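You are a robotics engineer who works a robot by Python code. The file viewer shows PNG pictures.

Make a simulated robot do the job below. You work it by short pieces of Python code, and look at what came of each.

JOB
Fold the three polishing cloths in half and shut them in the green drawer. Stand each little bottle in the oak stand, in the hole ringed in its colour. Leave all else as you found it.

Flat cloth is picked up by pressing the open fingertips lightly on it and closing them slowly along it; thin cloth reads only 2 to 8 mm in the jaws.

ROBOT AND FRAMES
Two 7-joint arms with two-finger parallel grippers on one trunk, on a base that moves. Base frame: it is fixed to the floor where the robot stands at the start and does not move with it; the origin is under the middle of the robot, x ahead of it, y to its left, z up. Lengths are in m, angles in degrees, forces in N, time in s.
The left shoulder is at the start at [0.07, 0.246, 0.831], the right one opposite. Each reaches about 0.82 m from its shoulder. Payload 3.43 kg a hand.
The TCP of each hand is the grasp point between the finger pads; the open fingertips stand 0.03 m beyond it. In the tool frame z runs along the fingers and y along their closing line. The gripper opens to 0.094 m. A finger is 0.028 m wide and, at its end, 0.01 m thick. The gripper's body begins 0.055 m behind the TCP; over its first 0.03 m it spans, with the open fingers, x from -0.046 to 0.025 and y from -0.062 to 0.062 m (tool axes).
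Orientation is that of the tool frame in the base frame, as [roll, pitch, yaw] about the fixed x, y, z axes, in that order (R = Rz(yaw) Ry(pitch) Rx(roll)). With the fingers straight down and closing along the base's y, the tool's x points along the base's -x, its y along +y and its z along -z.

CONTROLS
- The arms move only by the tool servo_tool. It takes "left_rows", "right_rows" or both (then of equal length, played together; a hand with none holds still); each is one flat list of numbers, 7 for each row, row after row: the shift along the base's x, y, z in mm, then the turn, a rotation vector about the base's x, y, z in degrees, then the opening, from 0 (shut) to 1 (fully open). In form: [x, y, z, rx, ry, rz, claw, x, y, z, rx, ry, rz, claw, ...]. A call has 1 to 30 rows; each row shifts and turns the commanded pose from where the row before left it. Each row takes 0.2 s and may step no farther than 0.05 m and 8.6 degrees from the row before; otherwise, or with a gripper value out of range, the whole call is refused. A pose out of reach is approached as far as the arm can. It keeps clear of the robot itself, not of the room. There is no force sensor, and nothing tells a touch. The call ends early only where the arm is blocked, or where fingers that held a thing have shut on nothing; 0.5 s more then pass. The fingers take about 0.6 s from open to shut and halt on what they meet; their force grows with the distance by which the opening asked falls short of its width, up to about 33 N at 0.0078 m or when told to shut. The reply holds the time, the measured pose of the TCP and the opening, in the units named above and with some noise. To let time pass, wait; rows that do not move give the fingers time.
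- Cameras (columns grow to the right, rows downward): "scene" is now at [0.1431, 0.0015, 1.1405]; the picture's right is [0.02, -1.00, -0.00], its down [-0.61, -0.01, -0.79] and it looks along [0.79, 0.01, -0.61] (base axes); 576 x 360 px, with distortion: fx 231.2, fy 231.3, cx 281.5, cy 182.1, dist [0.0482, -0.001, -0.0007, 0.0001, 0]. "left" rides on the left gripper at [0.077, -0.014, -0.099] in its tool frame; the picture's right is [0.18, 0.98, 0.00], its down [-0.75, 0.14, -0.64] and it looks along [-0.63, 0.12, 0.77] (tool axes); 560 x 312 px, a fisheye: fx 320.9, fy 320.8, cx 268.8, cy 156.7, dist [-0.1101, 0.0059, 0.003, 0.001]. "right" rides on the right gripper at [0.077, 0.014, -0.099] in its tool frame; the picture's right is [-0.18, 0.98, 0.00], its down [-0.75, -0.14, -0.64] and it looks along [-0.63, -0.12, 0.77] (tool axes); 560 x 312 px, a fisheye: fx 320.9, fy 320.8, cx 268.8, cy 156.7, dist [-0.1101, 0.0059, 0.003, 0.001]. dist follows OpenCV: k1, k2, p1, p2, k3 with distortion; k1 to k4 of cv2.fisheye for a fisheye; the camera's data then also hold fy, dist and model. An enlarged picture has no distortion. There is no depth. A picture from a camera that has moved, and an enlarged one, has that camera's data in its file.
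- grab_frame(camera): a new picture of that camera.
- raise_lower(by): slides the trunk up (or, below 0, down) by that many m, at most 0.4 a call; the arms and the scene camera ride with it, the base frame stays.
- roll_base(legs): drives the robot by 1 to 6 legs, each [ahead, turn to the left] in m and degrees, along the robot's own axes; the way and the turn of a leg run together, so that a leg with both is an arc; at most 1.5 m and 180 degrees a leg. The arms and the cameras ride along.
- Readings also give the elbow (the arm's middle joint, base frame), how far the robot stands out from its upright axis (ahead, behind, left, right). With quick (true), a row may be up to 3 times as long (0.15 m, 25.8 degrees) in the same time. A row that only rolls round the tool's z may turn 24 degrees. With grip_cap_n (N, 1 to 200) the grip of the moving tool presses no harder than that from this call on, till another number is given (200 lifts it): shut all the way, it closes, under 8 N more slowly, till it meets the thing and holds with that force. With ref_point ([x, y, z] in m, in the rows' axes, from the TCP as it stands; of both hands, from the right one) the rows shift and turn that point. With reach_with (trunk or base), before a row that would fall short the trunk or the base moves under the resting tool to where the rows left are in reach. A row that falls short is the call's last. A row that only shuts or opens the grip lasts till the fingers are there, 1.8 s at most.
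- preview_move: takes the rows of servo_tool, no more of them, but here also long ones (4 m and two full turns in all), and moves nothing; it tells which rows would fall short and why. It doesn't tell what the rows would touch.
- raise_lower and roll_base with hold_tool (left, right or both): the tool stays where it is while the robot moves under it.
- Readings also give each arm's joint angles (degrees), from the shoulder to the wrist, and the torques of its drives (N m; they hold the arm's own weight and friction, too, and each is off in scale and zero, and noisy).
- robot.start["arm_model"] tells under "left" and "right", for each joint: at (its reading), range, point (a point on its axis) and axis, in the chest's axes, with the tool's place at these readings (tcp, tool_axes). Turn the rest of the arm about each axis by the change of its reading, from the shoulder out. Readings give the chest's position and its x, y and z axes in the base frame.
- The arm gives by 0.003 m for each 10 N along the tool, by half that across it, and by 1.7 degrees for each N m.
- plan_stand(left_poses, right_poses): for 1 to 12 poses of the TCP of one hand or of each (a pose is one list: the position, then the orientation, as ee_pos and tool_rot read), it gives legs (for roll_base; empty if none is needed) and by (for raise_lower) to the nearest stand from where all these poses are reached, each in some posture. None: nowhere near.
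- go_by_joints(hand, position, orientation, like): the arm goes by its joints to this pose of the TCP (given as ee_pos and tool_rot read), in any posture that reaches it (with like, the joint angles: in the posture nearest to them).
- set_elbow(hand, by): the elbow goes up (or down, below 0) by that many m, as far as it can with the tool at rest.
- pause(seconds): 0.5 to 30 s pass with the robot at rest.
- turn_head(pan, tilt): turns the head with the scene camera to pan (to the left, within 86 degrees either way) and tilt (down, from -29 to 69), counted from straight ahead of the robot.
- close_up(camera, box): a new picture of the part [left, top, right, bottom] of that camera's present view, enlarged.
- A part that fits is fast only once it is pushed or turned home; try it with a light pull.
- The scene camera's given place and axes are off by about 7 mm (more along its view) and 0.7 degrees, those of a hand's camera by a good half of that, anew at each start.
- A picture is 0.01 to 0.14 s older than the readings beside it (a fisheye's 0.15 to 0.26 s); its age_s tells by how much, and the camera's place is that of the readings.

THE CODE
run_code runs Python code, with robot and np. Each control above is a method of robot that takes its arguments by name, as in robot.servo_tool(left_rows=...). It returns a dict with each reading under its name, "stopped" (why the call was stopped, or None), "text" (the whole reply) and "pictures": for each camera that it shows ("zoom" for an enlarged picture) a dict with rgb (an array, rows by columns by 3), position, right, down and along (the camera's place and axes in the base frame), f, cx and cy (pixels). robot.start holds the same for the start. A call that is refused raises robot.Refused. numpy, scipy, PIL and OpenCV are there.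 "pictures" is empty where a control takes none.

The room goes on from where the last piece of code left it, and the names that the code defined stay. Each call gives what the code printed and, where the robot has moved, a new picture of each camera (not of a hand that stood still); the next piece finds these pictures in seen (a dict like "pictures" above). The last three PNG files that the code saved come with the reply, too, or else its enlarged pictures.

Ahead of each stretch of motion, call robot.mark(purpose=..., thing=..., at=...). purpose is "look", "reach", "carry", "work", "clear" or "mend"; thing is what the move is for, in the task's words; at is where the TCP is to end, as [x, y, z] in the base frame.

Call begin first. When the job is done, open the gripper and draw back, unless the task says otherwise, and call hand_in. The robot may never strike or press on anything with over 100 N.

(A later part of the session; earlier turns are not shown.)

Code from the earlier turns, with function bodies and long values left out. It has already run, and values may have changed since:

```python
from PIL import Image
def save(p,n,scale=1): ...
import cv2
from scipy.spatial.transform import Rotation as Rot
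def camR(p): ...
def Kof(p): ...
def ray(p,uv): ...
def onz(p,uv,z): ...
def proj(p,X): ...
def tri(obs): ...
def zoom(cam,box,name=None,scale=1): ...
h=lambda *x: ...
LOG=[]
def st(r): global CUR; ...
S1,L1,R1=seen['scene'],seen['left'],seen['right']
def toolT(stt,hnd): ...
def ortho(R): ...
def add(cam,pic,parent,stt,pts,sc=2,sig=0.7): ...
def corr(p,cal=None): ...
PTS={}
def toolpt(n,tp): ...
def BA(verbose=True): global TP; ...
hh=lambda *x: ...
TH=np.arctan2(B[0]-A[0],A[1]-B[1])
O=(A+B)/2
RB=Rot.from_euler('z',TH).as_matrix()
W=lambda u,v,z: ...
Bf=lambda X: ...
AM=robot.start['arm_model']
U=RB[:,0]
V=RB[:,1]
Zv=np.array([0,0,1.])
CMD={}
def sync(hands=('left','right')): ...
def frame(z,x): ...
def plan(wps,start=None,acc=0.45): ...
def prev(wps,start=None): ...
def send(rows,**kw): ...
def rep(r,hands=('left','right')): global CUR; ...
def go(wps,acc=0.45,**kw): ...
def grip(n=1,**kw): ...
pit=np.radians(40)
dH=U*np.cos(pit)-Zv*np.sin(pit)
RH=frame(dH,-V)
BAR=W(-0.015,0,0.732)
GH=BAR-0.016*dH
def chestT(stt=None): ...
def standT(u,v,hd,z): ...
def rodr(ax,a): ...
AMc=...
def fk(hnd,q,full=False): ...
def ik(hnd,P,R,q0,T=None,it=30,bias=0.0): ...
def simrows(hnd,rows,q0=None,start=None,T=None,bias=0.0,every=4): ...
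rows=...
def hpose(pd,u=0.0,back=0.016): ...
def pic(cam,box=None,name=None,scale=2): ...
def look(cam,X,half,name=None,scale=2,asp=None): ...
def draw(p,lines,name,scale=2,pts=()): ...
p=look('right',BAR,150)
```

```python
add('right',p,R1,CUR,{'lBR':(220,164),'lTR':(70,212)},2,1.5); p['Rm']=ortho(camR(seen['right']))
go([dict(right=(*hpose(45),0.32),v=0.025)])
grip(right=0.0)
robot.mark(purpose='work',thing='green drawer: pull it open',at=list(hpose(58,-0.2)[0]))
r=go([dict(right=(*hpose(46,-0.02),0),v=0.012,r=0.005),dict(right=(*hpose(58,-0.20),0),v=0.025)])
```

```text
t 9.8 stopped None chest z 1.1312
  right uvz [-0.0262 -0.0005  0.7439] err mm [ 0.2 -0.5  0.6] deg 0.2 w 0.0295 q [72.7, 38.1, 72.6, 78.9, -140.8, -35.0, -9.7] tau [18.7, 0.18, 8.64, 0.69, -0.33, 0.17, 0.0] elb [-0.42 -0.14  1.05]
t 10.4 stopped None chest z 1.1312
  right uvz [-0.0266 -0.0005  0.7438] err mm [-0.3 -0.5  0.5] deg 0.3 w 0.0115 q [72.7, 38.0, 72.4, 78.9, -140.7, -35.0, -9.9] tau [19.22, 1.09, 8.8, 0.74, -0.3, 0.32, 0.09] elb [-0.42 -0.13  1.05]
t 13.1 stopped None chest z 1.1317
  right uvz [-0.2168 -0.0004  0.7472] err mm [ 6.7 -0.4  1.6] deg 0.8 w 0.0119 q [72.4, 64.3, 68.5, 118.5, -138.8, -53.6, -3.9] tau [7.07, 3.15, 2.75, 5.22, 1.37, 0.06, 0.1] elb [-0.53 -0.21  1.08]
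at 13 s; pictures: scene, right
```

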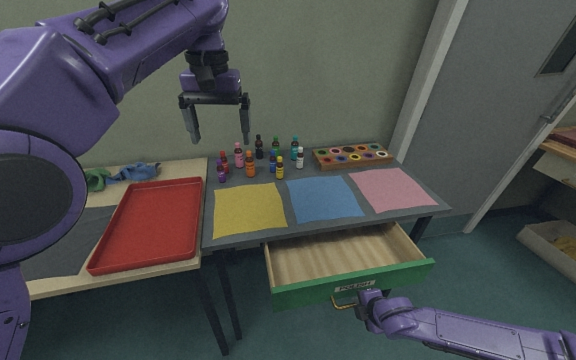

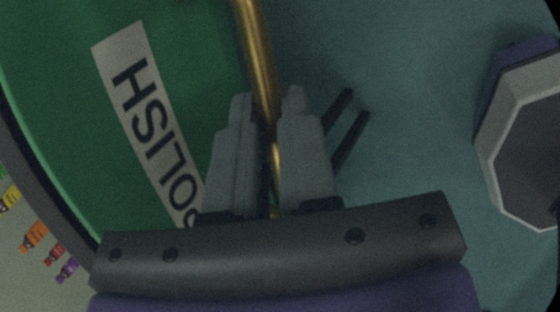

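```python
p1=pic('scene',[255,205,445,325],'a.png')
p2=pic('left',[0,0,260,110],'b.png')
p3=pic('right',[0,0,330,312],'c.png')
def wrench(hnd,r,tau0):
    c,Rc=chestT(r); p,R,pts,axs=fk(hnd,r[hnd+'_joint angles'],True); J=np.cross(axs,p-pts)
    return Bf(O+Rc@np.linalg.lstsq(J,np.array(r[hnd+'_joint torques'])-tau0,rcond=None)[0])
print(CUR['text'])
```

```text
time_s: 13.1
left_ee_pos: [0.5756, 0.1307, 1.2536]
left_tool_rot: [-179.9, -0.1, 180.0]
left_width: 0.094
left_joint angles: [143.8, -4.9, 17.2, 42.0, 39.0, -127.4, 60.8]
left_joint torques: [12.39, 3.27, 0.39, -5.64, -0.01, -0.06, -0.01]
left_elbow: [0.263, 0.213, 1.347]
right_ee_pos: [0.4688, -0.2294, 0.7472]
right_tool_rot: [-147.3, -0.4, -77.7]
right_width: 0.0119
right_joint angles: [72.4, 64.3, 68.5, 118.5, -138.8, -53.6, -3.9]
right_joint torques: [7.07, 3.15, 2.75, 5.22, 1.37, 0.06, 0.1]
right_elbow: [0.21, -0.495, 1.076]
right joints allow a turn about the tool's z of: [190.0, -230.0]
trunk travel left (down, up): [-0.711, 0.129]
robot x, y, heading: [0.0009, 0.0006, 0.1]
stands out: [0.64, 0.27, 0.31, 0.57]
chest position: [0.0018, 0.0004, 1.1317]
chest axes: [[1.0, 0.0, -0.0018], [0.0, 1.0, -0.0004], [0.0018, 0.0004, 1.0]]
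head pan, tilt: [0.9, 37.6]
at 13 s; pictures: a.png, b.png, c.png
```

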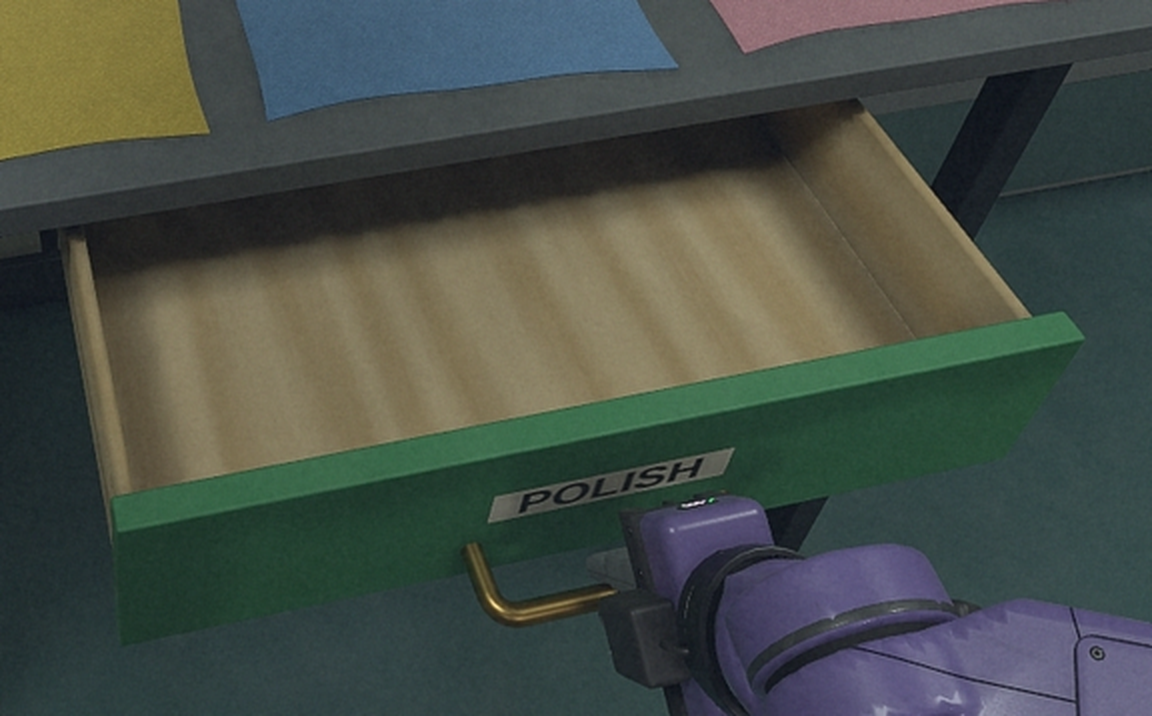

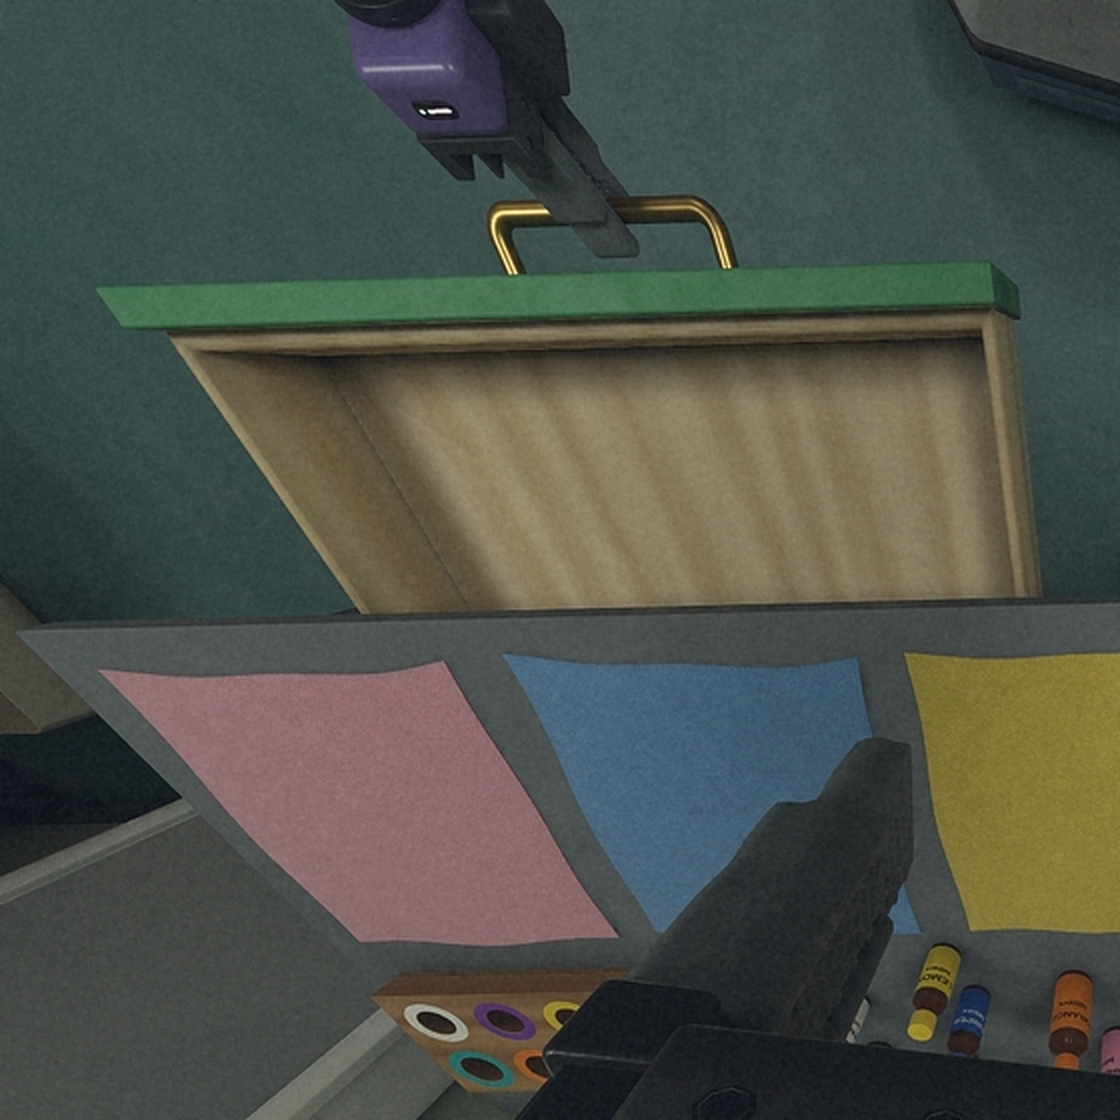

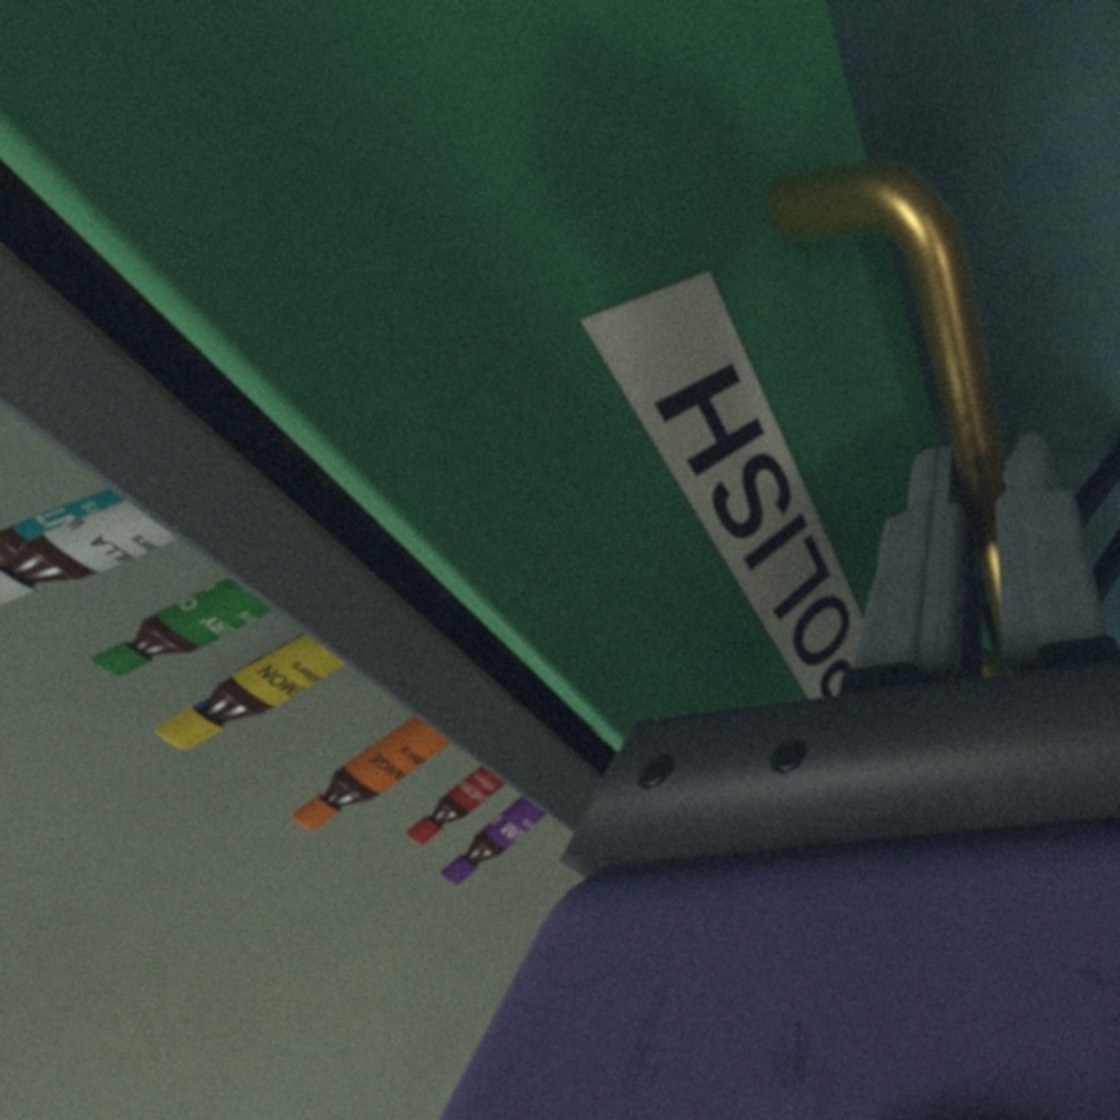

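```python
T2=lambda *o:(lambda X:(Bf(X[0]),np.round(X[1],4)))(tri([(corr(p),hh(*uv)) for p,uv in o]))
print('front top L outer',T2((p1,(117,531)),(p2,(990,262))))
print('front top L inner',T2((p1,(113,496)),(p2,(995,307))))
print('front top R outer',T2((p1,(1083,338)),(p2,(97,288))))
print('front top R inner',T2((p1,(1062,312)),(p2,(125,328))))
def onplane(p,uv,axis,val):
    q=corr(p); o=Bf(q['position']); d=ray(q,uv)@RB; return o+d*(val-o[axis])/d[axis]
for z in (0.785,0.79,0.795,0.80):
    print(z,'R wall inner top',onplane(p2,hh(186,351),2,z),onplane(p2,hh(372,613),2,z),onplane(p1,hh(850,100),2,z),'L',onplane(p2,hh(982,337),2,z),onplane(p1,hh(84,236),2,z))
for z in (0.71,0.715,0.72,0.725,0.73):
    print(z,'floor edge R',onplane(p2,hh(350,400),2,z),onplane(p2,hh(465,605),2,z),onplane(p1,hh(912,335),2,z),onplane(p1,hh(790,160),2,z))
print('label',onplane(p3,hh(710,272),2,0.757),onplane(p1,hh(488,523),2,0.757))
```

```text
front top L outer (array([-0.1691,  0.2526,  0.818 ]), array([0.0001, 0.0001]))
front top L inner (array([-0.1509,  0.2517,  0.8151]), array([0.0003, 0.0003]))
front top R outer (array([-0.1691, -0.2537,  0.8179]), array([0.0002, 0.0002]))
front top R inner (array([-0.1524, -0.2552,  0.8168]), array([0., 0.]))
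0.785 R wall inner top [-0.1435 -0.2625  0.785 ] [ 0.0086 -0.2589  0.785 ] [ 0.0302 -0.2588  0.785 ] L [-0.1395  0.2373  0.785 ] [0.0222 0.2392 0.785 ]
0.79 R wall inner top [-0.1432 -0.2573  0.79  ] [ 0.0075 -0.2536  0.79  ] [ 0.0263 -0.2547  0.79  ] L [-0.1393  0.2381  0.79  ] [0.0183 0.2397 0.79  ]
0.795 R wall inner top [-0.1429 -0.252   0.795 ] [ 0.0064 -0.2484  0.795 ] [ 0.0224 -0.2505  0.795 ] L [-0.1391  0.2389  0.795 ] [0.0145 0.2401 0.795 ]
0.8 R wall inner top [-0.1427 -0.2468  0.8   ] [ 0.0054 -0.2432  0.8   ] [ 0.0185 -0.2463  0.8   ] L [-0.1389  0.2398  0.8   ] [0.0107 0.2405 0.8   ]
0.71 floor edge R [-0.1182 -0.246   0.71  ] [ 0.0203 -0.2522  0.71  ] [-0.0918 -0.2473  0.71  ] [ 0.047  -0.2491  0.71  ]
0.715 floor edge R [-0.1182 -0.2415  0.715 ] [ 0.0193 -0.2476  0.715 ] [-0.0945 -0.2437  0.715 ] [ 0.0434 -0.2454  0.715 ]
0.72 floor edge R [-0.1182 -0.237   0.72  ] [ 0.0182 -0.2431  0.72  ] [-0.0972 -0.24    0.72  ] [ 0.0398 -0.2418  0.72  ]
0.725 floor edge R [-0.1181 -0.2325  0.725 ] [ 0.0172 -0.2385  0.725 ] [-0.0999 -0.2363  0.725 ] [ 0.0361 -0.2381  0.725 ]
0.73 floor edge R [-0.1181 -0.228   0.73  ] [ 0.0161 -0.234   0.73  ] [-0.1025 -0.2327  0.73  ] [ 0.0325 -0.2344  0.73  ]
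label [-0.1737 -0.0658  0.757 ] [-0.1715  0.0642  0.757 ]
at 13 s; pictures: none, as the robot has not moved
```

```python
robot.mark(purpose='work',thing='green drawer: pull it open',at=list(hpose(63,-0.31)[0]))
D=0.20
for i in range(5):
    D+=0.022; pd=58+i+1
    r=go([dict(right=(*hpose(pd,-D),0),v=0.02)])
    lag=(np.array(r['right_ee_pos'])-CMD['right'][0])@U
    if lag>0.0105: break
print(D,lag)
```

```text
t 14.2 stopped None chest z 1.1317
  right uvz [-0.239  -0.0003  0.7473] err mm [ 6.2 -0.3  1.6] deg 1.1 w 0.0119 q [72.1, 67.2, 67.3, 122.2, -140.2, -54.8, -2.8] tau [5.61, 3.29, 2.08, 5.57, 1.52, 0.02, 0.21] elb [-0.54 -0.21  1.08]
t 15.3 stopped None chest z 1.1317
  right uvz [-0.2606 -0.0003  0.7475] err mm [ 6.4 -0.3  1.6] deg 1.1 w 0.0119 q [71.9, 70.0, 66.1, 125.6, -141.1, -55.6, -2.5] tau [5.46, 3.61, 1.94, 5.41, 1.41, 0.16, -0.01] elb [-0.55 -0.21  1.08]
t 16.3 stopped None chest z 1.1317
  right uvz [-0.2824 -0.0004  0.7478] err mm [ 6.3 -0.4  1.8] deg 1.0 w 0.0119 q [71.6, 72.9, 64.7, 128.9, -142.2, -56.6, -2.0] tau [4.45, 3.38, 1.33, 6.01, 1.5, -0.07, 0.11] elb [-0.57 -0.22  1.08]
t 17.4 stopped None chest z 1.1317
  right uvz [-0.3039 -0.0004  0.748 ] err mm [ 6.6 -0.4  1.9] deg 1.1 w 0.0119 q [71.2, 75.8, 63.3, 131.9, -143.5, -57.2, -1.7] tau [3.31, 3.77, 0.86, 5.78, 1.64, 0.12, 0.26] elb [-0.58 -0.22  1.09]
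t 18.4 stopped None chest z 1.1317
  right uvz [-0.3257 -0.0003  0.7482] err mm [ 6.6 -0.3  1.9] deg 1.3 w 0.0119 q [70.6, 78.8, 61.8, 134.8, -145.5, -57.6, -1.6] tau [2.06, 3.56, -0.44, 5.46, 1.74, 0.1, 0.08] elb [-0.6  -0.22  1.09]
0.31000000000000005 0.006607202618508883
at 18 s; pictures: scene, right
```

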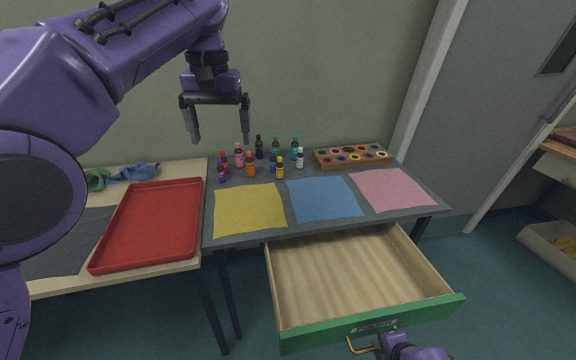

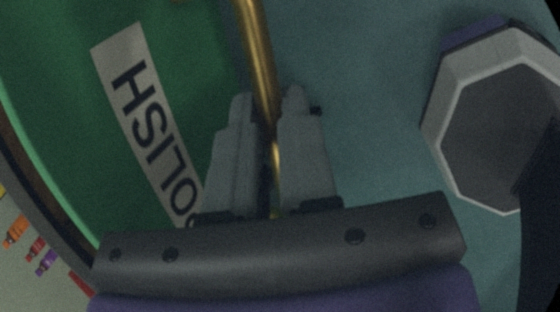

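```python
p4=pic('right',[330,0,560,312],'a.png')
p5=pic('right',[300,0,560,120],'b.png')
p6=pic('left',[0,0,560,100],'c.png')
```

```text
at 18 s; pictures: a.png, b.png, c.png
```

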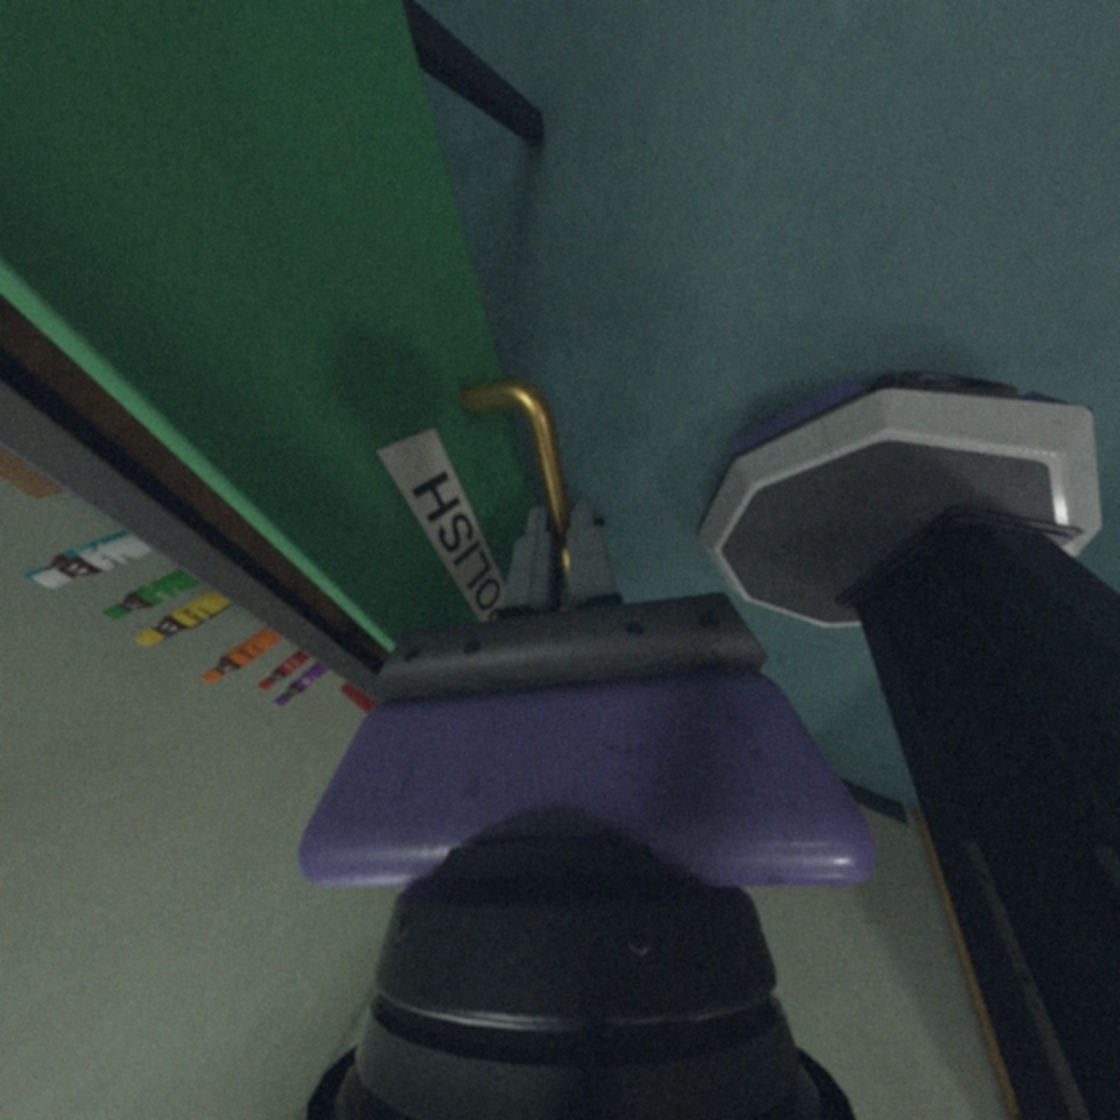

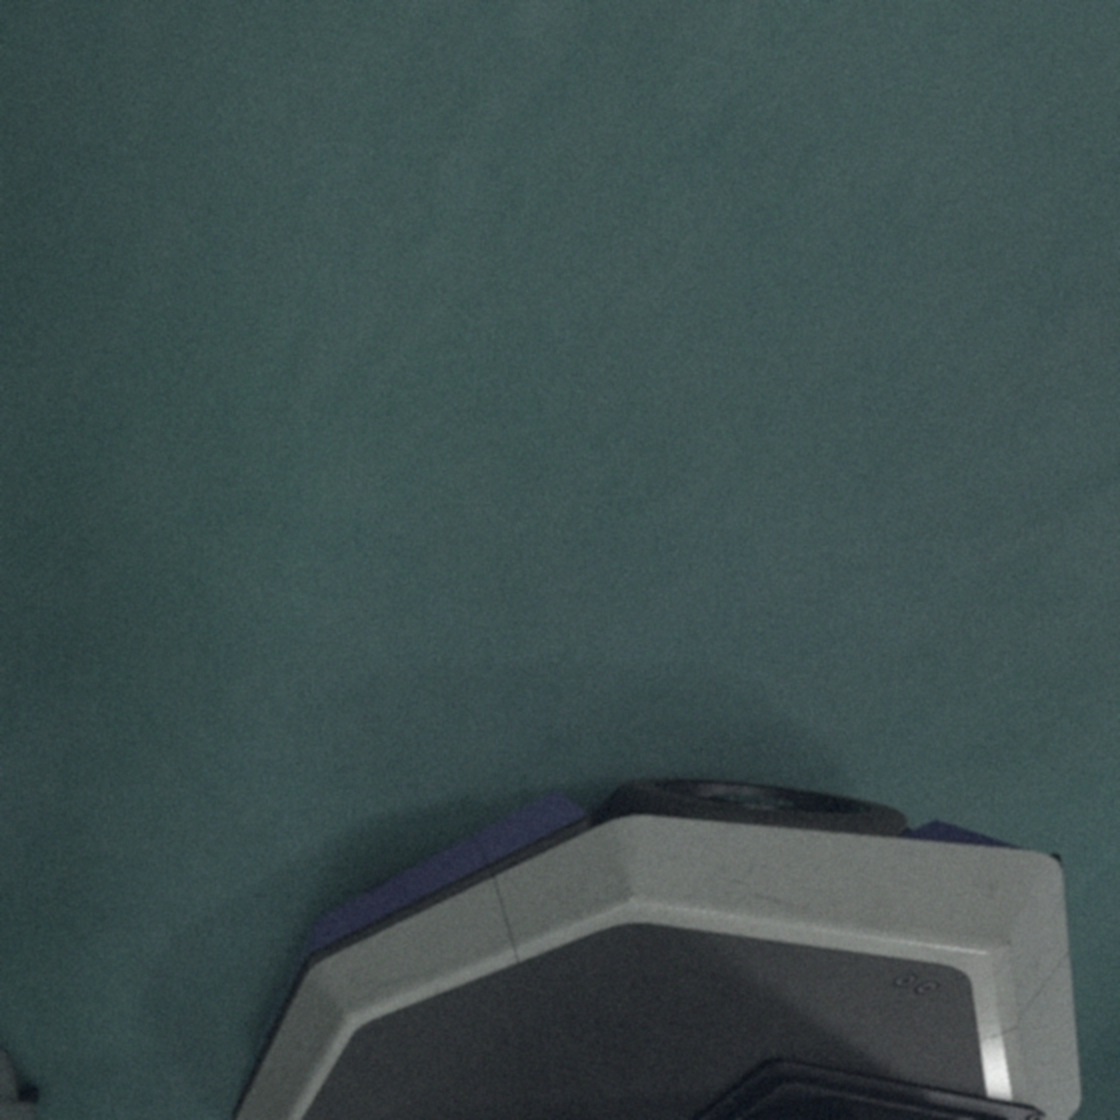

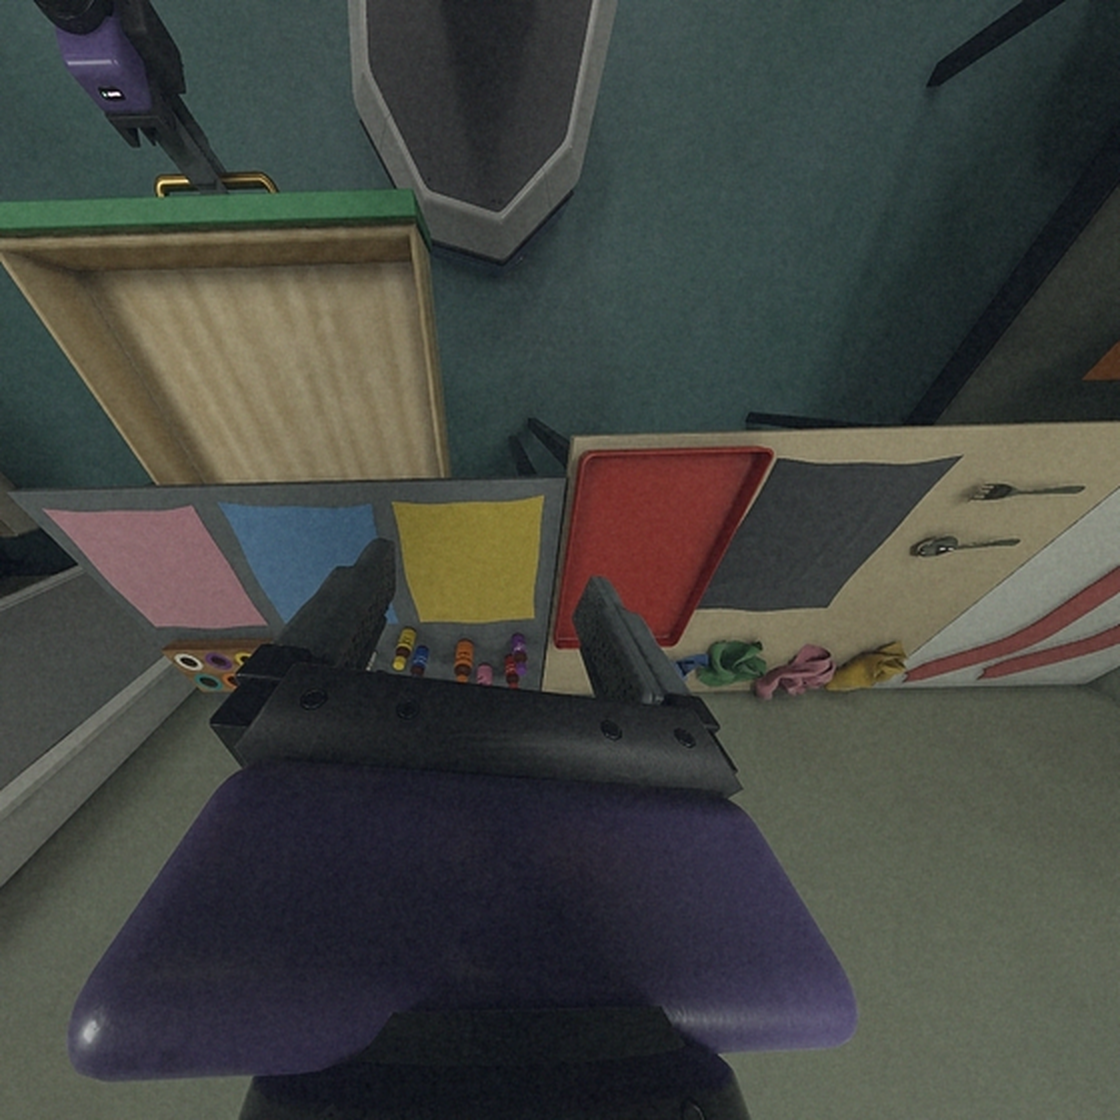

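```python
def rob(x,y,z,stt=None):
    bx,by,h_=(stt or CUR)['robot x, y, heading']; R=Rot.from_euler('z',h_,degrees=True).as_matrix(); return np.array([bx,by,0])+R@np.array([x,y,z])
def robR(stt=None): return Rot.from_euler('z',(stt or CUR)['robot x, y, heading'][2],degrees=True).as_matrix()
def where():
    bx,by,h_=CUR['robot x, y, heading']; p=Bf([bx,by,0]); return p[0],p[1],h_-np.degrees(TH)
Yr=robR()[:,1]
wps=[dict(right=(*hpose(63,-0.304),0.34),g=0.12),
     dict(right=(*hpose(63,-0.304,back=0.075),0.34),v=0.025,r=0.02),
     dict(right=(W(-0.31,0.03,0.92),frame(-Zv+0.2*U,-V),0.5),r=0.06),
     dict(right=(rob(0.53,-0.10,1.02),frame(-Zv,-Yr),0.64),left=(rob(0.53,0.10,1.02),frame(-Zv,Yr),0.64))]
# the left hand flows over the same time
for w_,f_ in zip(wps[1:3],(0.15,0.55)):
    w_['left']=(CMD['left'][0]*(1-f_)+f_*rob(0.53,0.10,1.02),Rot.from_euler('z',-90*f_,degrees=True).as_matrix()@CMD['left'][1],1-0.36*f_)
pv=prev(wps)
rows,_=plan(wps); simrows('left',rows['left'],every=6); simrows('right',rows['right'],every=6)
```

```text
17 rows; right hand would fall short: row 6, 7, 8 (row 6: joint 4 at its end (1 is at the shoulder); short by 0.01 m and 0.0 degrees; another posture of the arm reaches the last pose; with reach_with the robot looks for a place from which the rows are in reach)
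0 [-0.04  0.33  1.25] [ 144.   -5.   17.   42.   39. -127.   61.] 0.0 [-0.33  0.48  1.35]
6 [-0.05  0.32  1.2 ] [ 149.   -2.   20.   61.   26. -108.   31.] 0.0 [-0.34  0.49  1.36]
12 [-0.08  0.31  1.08] [146.   5.  29.  83.   3. -83. -15.] 0.0 [-0.32  0.52  1.36]
16 [-0.09  0.31  1.02] [141.   8.  32.  89.  -8. -74. -33.] 0.0 [-0.3   0.53  1.34]
0 [-0.33  0.    0.75] [  71.   79.   62.  135. -144.  -58.   -2.] 0.0 [-0.6  -0.22  1.09]
6 [-0.34  0.01  0.83] [  79.   88.   68.  144. -120.  -70.  -11.] 0.028 [-0.64 -0.22  1.11]
12 [-0.23  0.07  0.97] [ 100.   54.   83.  121.  -58. -102.    2.] 0.0 [-0.47 -0.18  1.16]
16 [-0.13  0.11  1.02] [ 105.   30.   83.   89.  -41. -111.    4.] 0.0 [-0.38 -0.1   1.2 ]
at 18 s; pictures: scene
```

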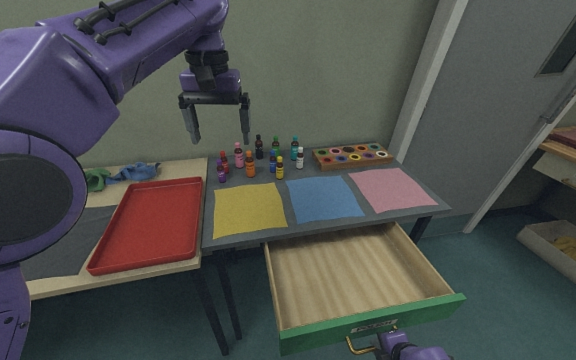

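```python
wps=[dict(right=(*hpose(64,-0.304),0.34),g=0.12),
     dict(right=(*hpose(70,-0.304,back=0.05),0.34),v=0.025,r=0.015),
     dict(right=(W(-0.322,0.0,0.885),frame(-Zv,-V),0.4),r=0.03),
     dict(right=(rob(0.53,-0.10,1.02),frame(-Zv,-Yr),0.64),left=(rob(0.53,0.10,1.02),frame(-Zv,Yr),0.64))]
for w_,f_ in zip(wps[1:3],(0.08,0.35)):
    w_['left']=(CMD['left'][0]*(1-f_)+f_*rob(0.53,0.10,1.02),Rot.from_euler('z',-90*f_,degrees=True).as_matrix()@CMD['left'][1],1-0.36*f_)
pv=prev(wps)
if 'every row is in reach' in pv['text']:
    robot.mark(purpose='clear',thing='green drawer handle; hands on toward the blue cloth',at=list(rob(0.53,-0.10,1.02)))
    go(wps)
    print(CUR['stands out'],where())
    p7=pic('left',[0,0,560,312],'a.png'); p8=pic('right',[0,0,560,312],'b.png')
```

```text
17 rows; every row is in reach
t 22.5 stopped None chest z 1.1315
  left uvz [-0.0868  0.3103  1.0206] err mm [0.2 0.  0.6] deg 0.2 w 0.0601 q [140.8, 8.0, 32.1, 88.3, -8.0, -74.4, -33.1] tau [11.75, 1.28, 2.66, -5.24, -0.03, -0.14, 0.0] elb [-0.3   0.53  1.34]
  right uvz [-0.1283  0.1148  1.0205] err mm [0.2 0.1 0.5] deg 0.3 w 0.0608 q [105.9, 29.7, 82.1, 88.1, -40.6, -110.4, 2.8] tau [18.27, 0.32, 8.98, -1.35, -0.09, 0.15, 0.0] elb [-0.38 -0.1   1.2 ]
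[0.59, 0.27, 0.34, 0.44] (np.float64(-0.6261830899729872), np.float64(0.32241971302639755), np.float64(-11.977599936653322))
at 23 s; pictures: scene, right, left, a.png, b.png
```

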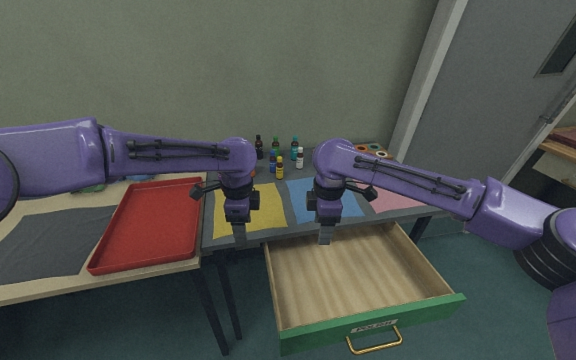

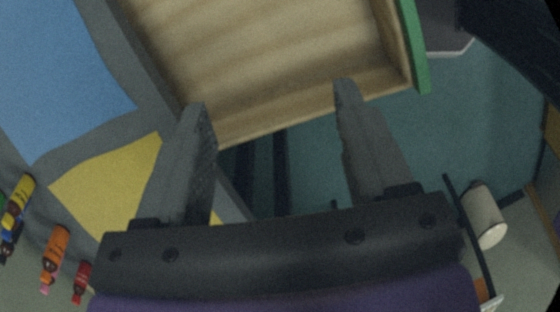

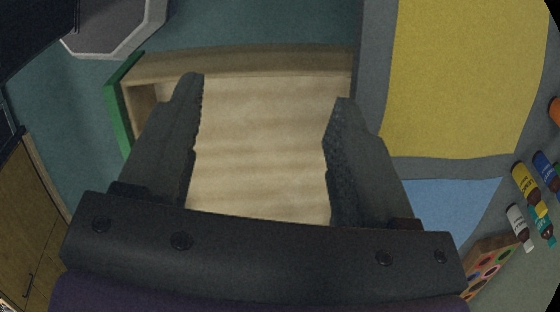

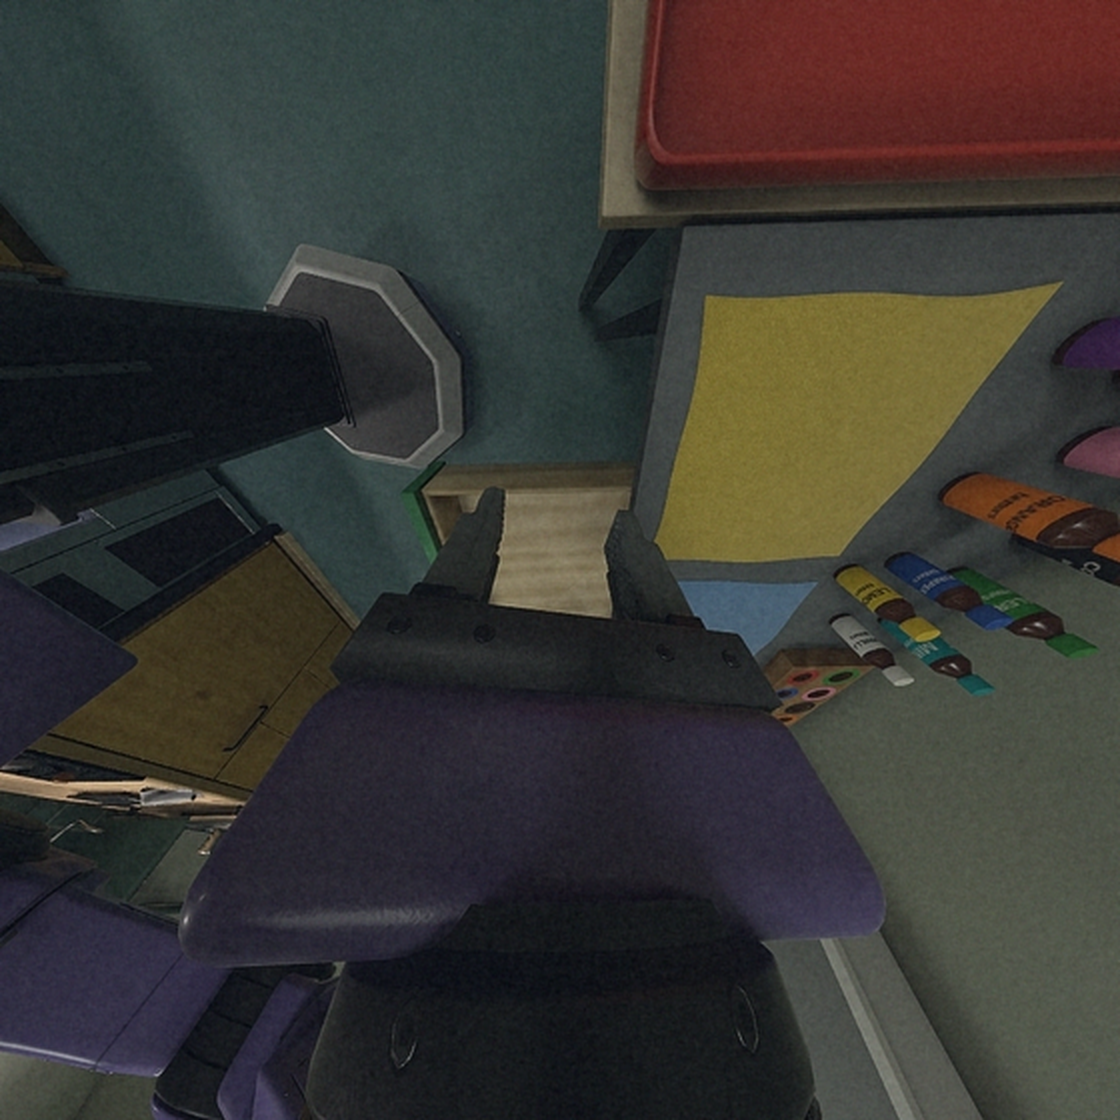

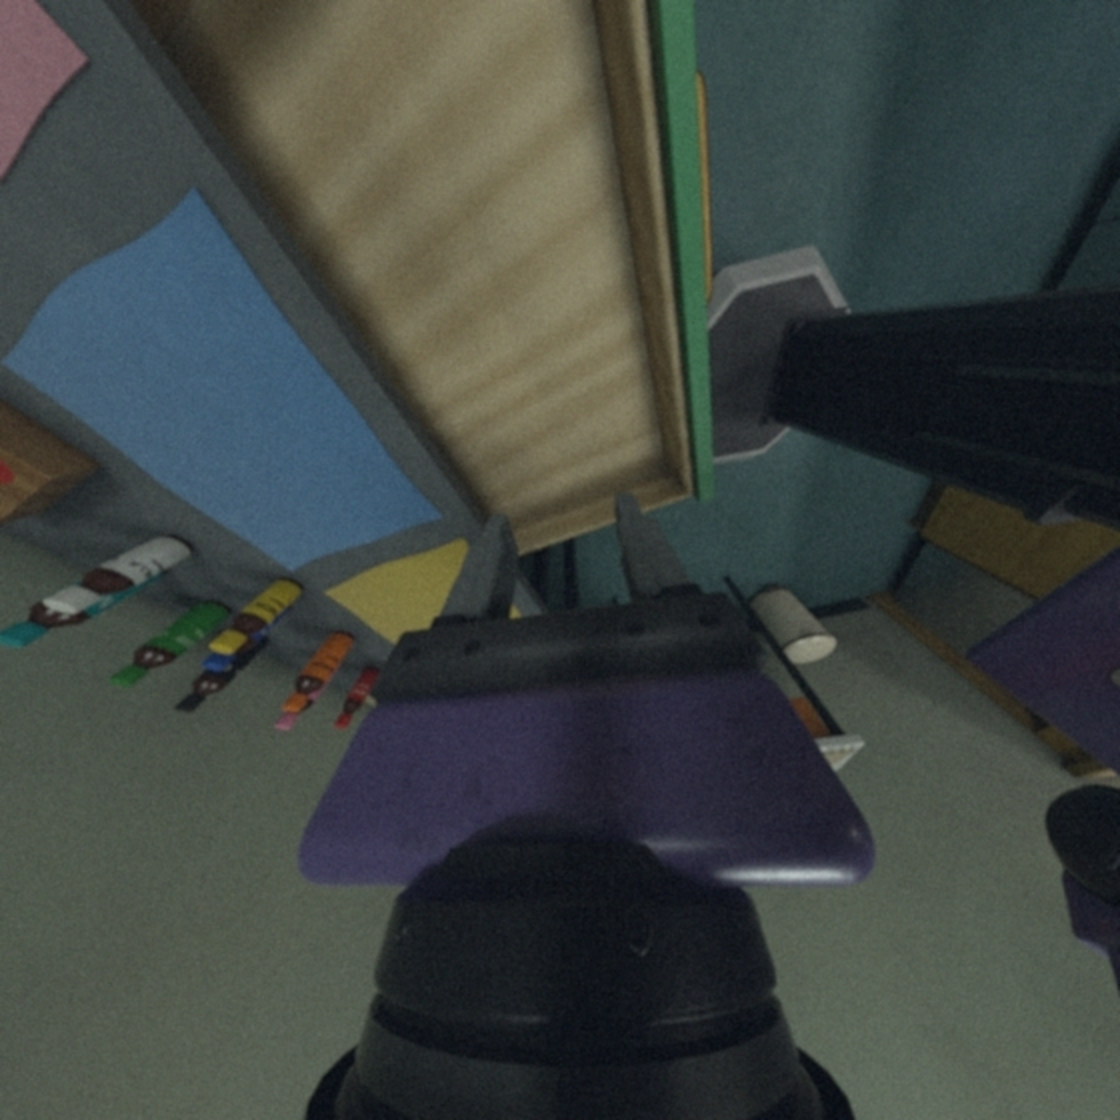

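```python
add('left',p7,seen['left'],CUR,{'c_yNL':(705,296),'c_yFL':(1063,282),'c_yFR':(840,556),'c_bFL':(817,582)},2,0.7)
add('right',p8,seen['right'],CUR,{'c_pNL':(87,61),'c_bNR':(196,187),'c_bNL':(442,516),'c_bFL':(291,570),'c_yNR':(465,540),'c_yFR':(325,592),'c_bFR':(2,362)},2,1.2)
ql,qr=corr(p7),corr(p8); M=np.diag([1,-1,1.])
o1,d1_=np.array(ql['position']),ray(ql,hh(137,660)); o2,d2_=M@np.array(qr['position']),M@ray(qr,hh(967,657))
t=np.linalg.lstsq(np.c_[d1_,-d2_],o2-o1,rcond=None)[0]; print('chest corner',o1+t[0]*d1_,o2+t[1]*d2_)
print(ray(ql,hh(137,660)),o1,ray(qr,hh(967,657)),qr['position'])
for x in (0.10,0.12,0.14): print(o1+d1_*(x-o1[0])/d1_[0])
p9=pic('left',[440,90,560,312],'a.png')
p10=pic('scene',[215,125,325,195],'b.png')
```

```text
chest corner [ 0.12   -0.1642  0.9661] [ 0.1208 -0.166   0.9678]
[-0.7268 -0.6277 -0.2788] [0.5166 0.1783 1.1182] [-0.7235  0.6299 -0.2825] [ 0.5184 -0.1802  1.1231]
[ 0.1    -0.1815  0.9584]
[ 0.12   -0.1642  0.9661]
[ 0.14   -0.147   0.9737]
at 23 s; pictures: a.png, b.png
```

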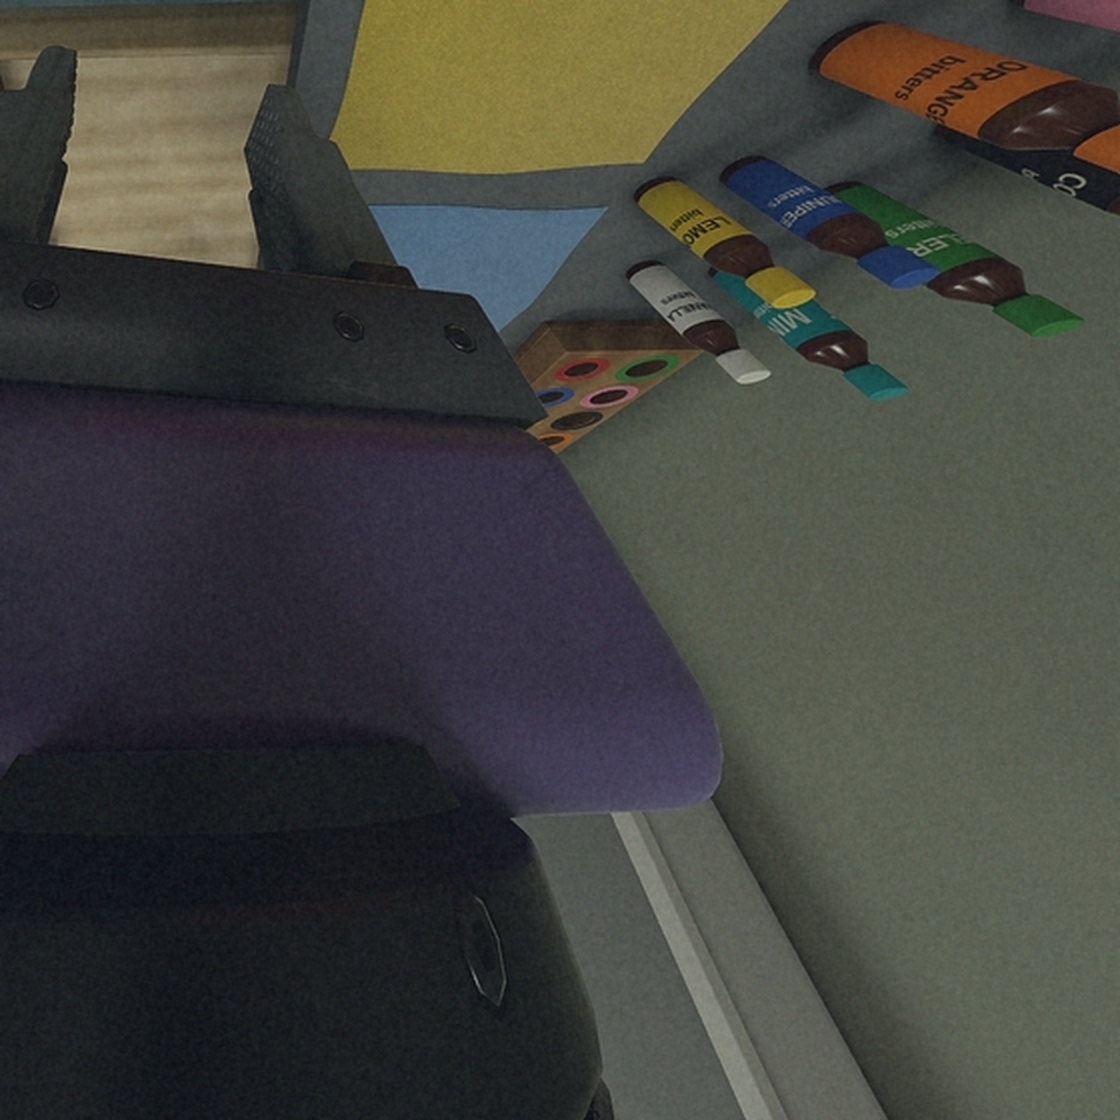

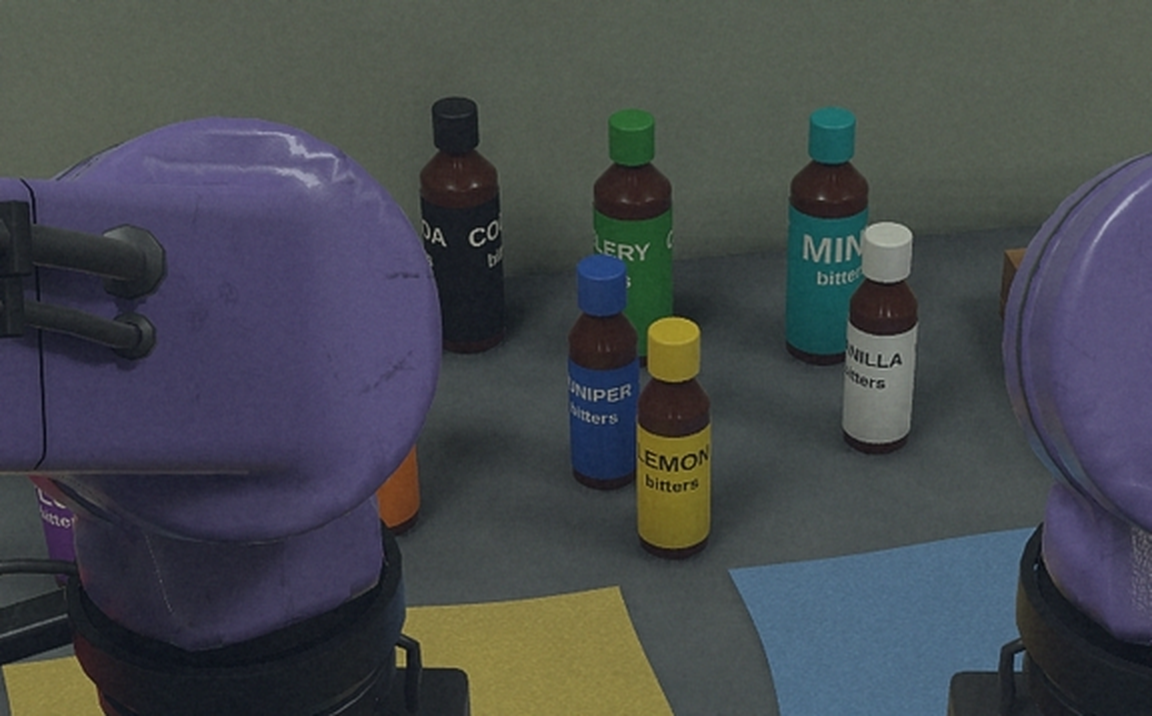

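```python
add('left',p9,seen['left'],CUR,{'B_yellow':(793,298),'B_blue':(912,276),'B_green':(1056,325),'B_teal':(886,394),'B_white':(753,377),'H_red':(582,370),'H_green':(649,368),'H_pink':(609,397),'H_black':(575,419),'c_yFR':(645,163),'c_bFL':(609,207)},2,0.8)
BA(False)
for n in PTS:
    if n[0] in 'Bc': print(n,Bf(PTS[n]))
print([onplane(p7,hh(*uv),2,0) for uv in[(278,527),(360,615),(210,470),(68,272)]],[onplane(p8,hh(*uv),2,0) for uv in[(910,525),(1050,288),(1120,170),(865,597)]])
```

```text
rms 0.6524062313665916 bad [('scene', 'left:t-+', array([0.2, 2.5])), ('scene', 'c_pNL', array([0.1, 2.9])), ('scene', 'hR', array([-4.3, -2. ])), ('scene', 'lBR', array([2.6, 0.3]))]
scene [ -3.025   -3.9991 -10.0322] [0.0246 0.6435 0.1217] sd [0.6239 0.9192 0.771 ] [0.0375 0.0652 0.0403]
left [-0.8749 -2.6193  5.0479] [0.4685 0.4325 0.1541] sd [0.1642 0.7027 0.8594] [0.0469 0.0501 0.0562]
right [-1.7002 -2.1601 -3.2356] [ 0.4283 -0.0571  0.1657] sd [0.1833 0.7095 0.9135] [0.0566 0.0497 0.0957]
TP [ 0.0236  0.0216  0.0393 -0.0606  0.0132  0.0475  0.0325  0.0135] Z {'c': np.float64(0.8472509826661292), 'H': np.float64(0.8820951660008333)} [0.0011 0.0012]
B_black [0.4913 0.2018 0.9673]
B_blue [0.3637 0.157  0.9512]
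B_green [0.4638 0.1256 0.9667]
B_orange [0.3479 0.259  0.9684]
B_pink [0.464  0.3013 0.95  ]
B_purple [0.3313 0.381  0.9518]
B_red [0.3999 0.3667 0.95  ]
B_teal [0.4431 0.038  0.969 ]
B_white [0.3657 0.0324 0.9524]
B_yellow [0.3073 0.1376 0.9516]
c_bFL [0.2828 0.1188 0.8472]
c_bFR [ 0.2722 -0.1301  0.8473]
c_bNL [0.0307 0.1307 0.8472]
c_bNR [ 0.0224 -0.1186  0.8475]
c_pFL [ 0.2795 -0.1681  0.8473]
c_pFR [ 0.2772 -0.416   0.8472]
c_pNL [ 0.0262 -0.164   0.8473]
c_pNR [ 0.0255 -0.4121  0.8473]
c_yFL [0.2779 0.4163 0.8472]
c_yFR [0.2811 0.1663 0.8472]
c_yNL [0.0243 0.4142 0.8472]
c_yNR [0.0285 0.1649 0.8472]
[array([-1.4894, -0.273 ,  0.    ]), array([-1.427, -0.954,  0.   ]), array([-1.5784,  0.0136,  0.    ]), array([-1.4895,  0.5854,  0.    ])] [array([-1.5119,  1.3539,  0.    ]), array([-1.5648,  0.4791,  0.    ]), array([-1.5786,  0.2626,  0.    ]), array([-1.4637,  1.907 ,  0.    ])]
at 23 s; pictures: none, as the robot has not moved
```

```python
u0,v0,h0=where(); hd=np.radians(74)
s_,R_=np.linalg.solve([[np.cos(hd),np.sin(hd)],[np.sin(hd),1-np.cos(hd)]],[-0.42-u0,v0])
legs=[[0,-74-h0],[float(s_),0],[float(R_*hd),74]]; print(legs)
robot.mark(purpose='reach',thing='blue polishing cloth',at=list(W(0.11,0.1,1.02)))
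def ride(r):
    # carry the commanded poses along with the chest
    global CUR
    CUR=r; sync(); print('stopped',r['stopped'],'where',np.round(where(),4),'chest',r['chest position'],r['head pan, tilt'])
r=robot.roll_base(legs=[[float(x) for x in l] for l in legs]); ride(r)
r=robot.turn_head(pan=0,tilt=55); ride(r); rep(r)
```

```text
[[0, np.float64(-62.02240006334668)], [0.22168232058703224, 0], [0.19492721888152786, 74]]
stopped None where [-0.4278 -0.0024 -0.4776] chest [0.2636, -0.2745, 1.1315] [0.9, 37.6]
stopped None where [-0.4278 -0.0024 -0.4776] chest [0.2638, -0.2741, 1.1315] [0.1, 54.9]
t 31.5 stopped None chest z 1.1315
  left uvz [0.1047 0.0983 1.0205] err mm [0. 0. 0.] deg 0.0 w 0.0601 q [140.8, 8.0, 32.1, 88.3, -7.9, -74.4, -33.2] tau [11.94, 2.35, 2.82, -4.73, -0.02, -0.04, -0.15] elb [-0.15  0.27  1.34]
  right uvz [ 0.1046 -0.1019  1.0209] err mm [0. 0. 0.] deg 0.0 w 0.0608 q [106.2, 29.7, 81.7, 88.0, -40.5, -110.1, 2.6] tau [18.45, -0.22, 9.29, -1.57, 0.0, 0.05, -0.01] elb [-0.1  -0.37  1.2 ]
at 32 s; pictures: scene, right, left
```

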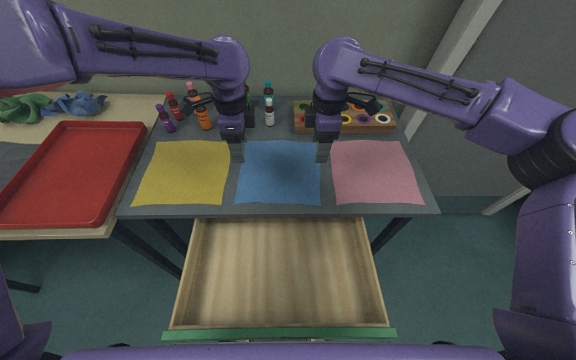

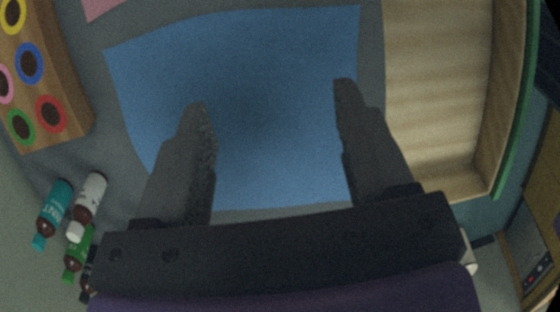

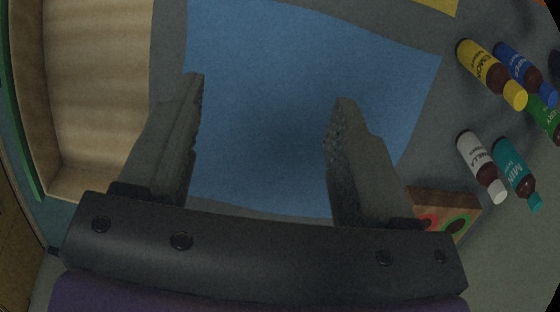

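```python
cl=lambda c:[PTS['c_'+c+k] for k in('NL','NR','FR','FL')]
q1=pic('scene',[120,110,440,230]); draw(q1,[],'a.png',pts=cl('y')+cl('b')+cl('p')+[PTS[n] for n in PTS if n[0] in'H'])
q2=pic('left',[170,0,560,200]); draw(q2,[],'b.png',pts=cl('y')+cl('b')+[PTS[n] for n in PTS if n[0] in'HB'])
q3=pic('right',[0,0,380,250]); draw(q3,[],'c.png',pts=cl('p')+cl('b')+[PTS[n] for n in PTS if n[0] in'HB'])
```

```text
at 32 s; pictures: a.png, b.png, c.png
```

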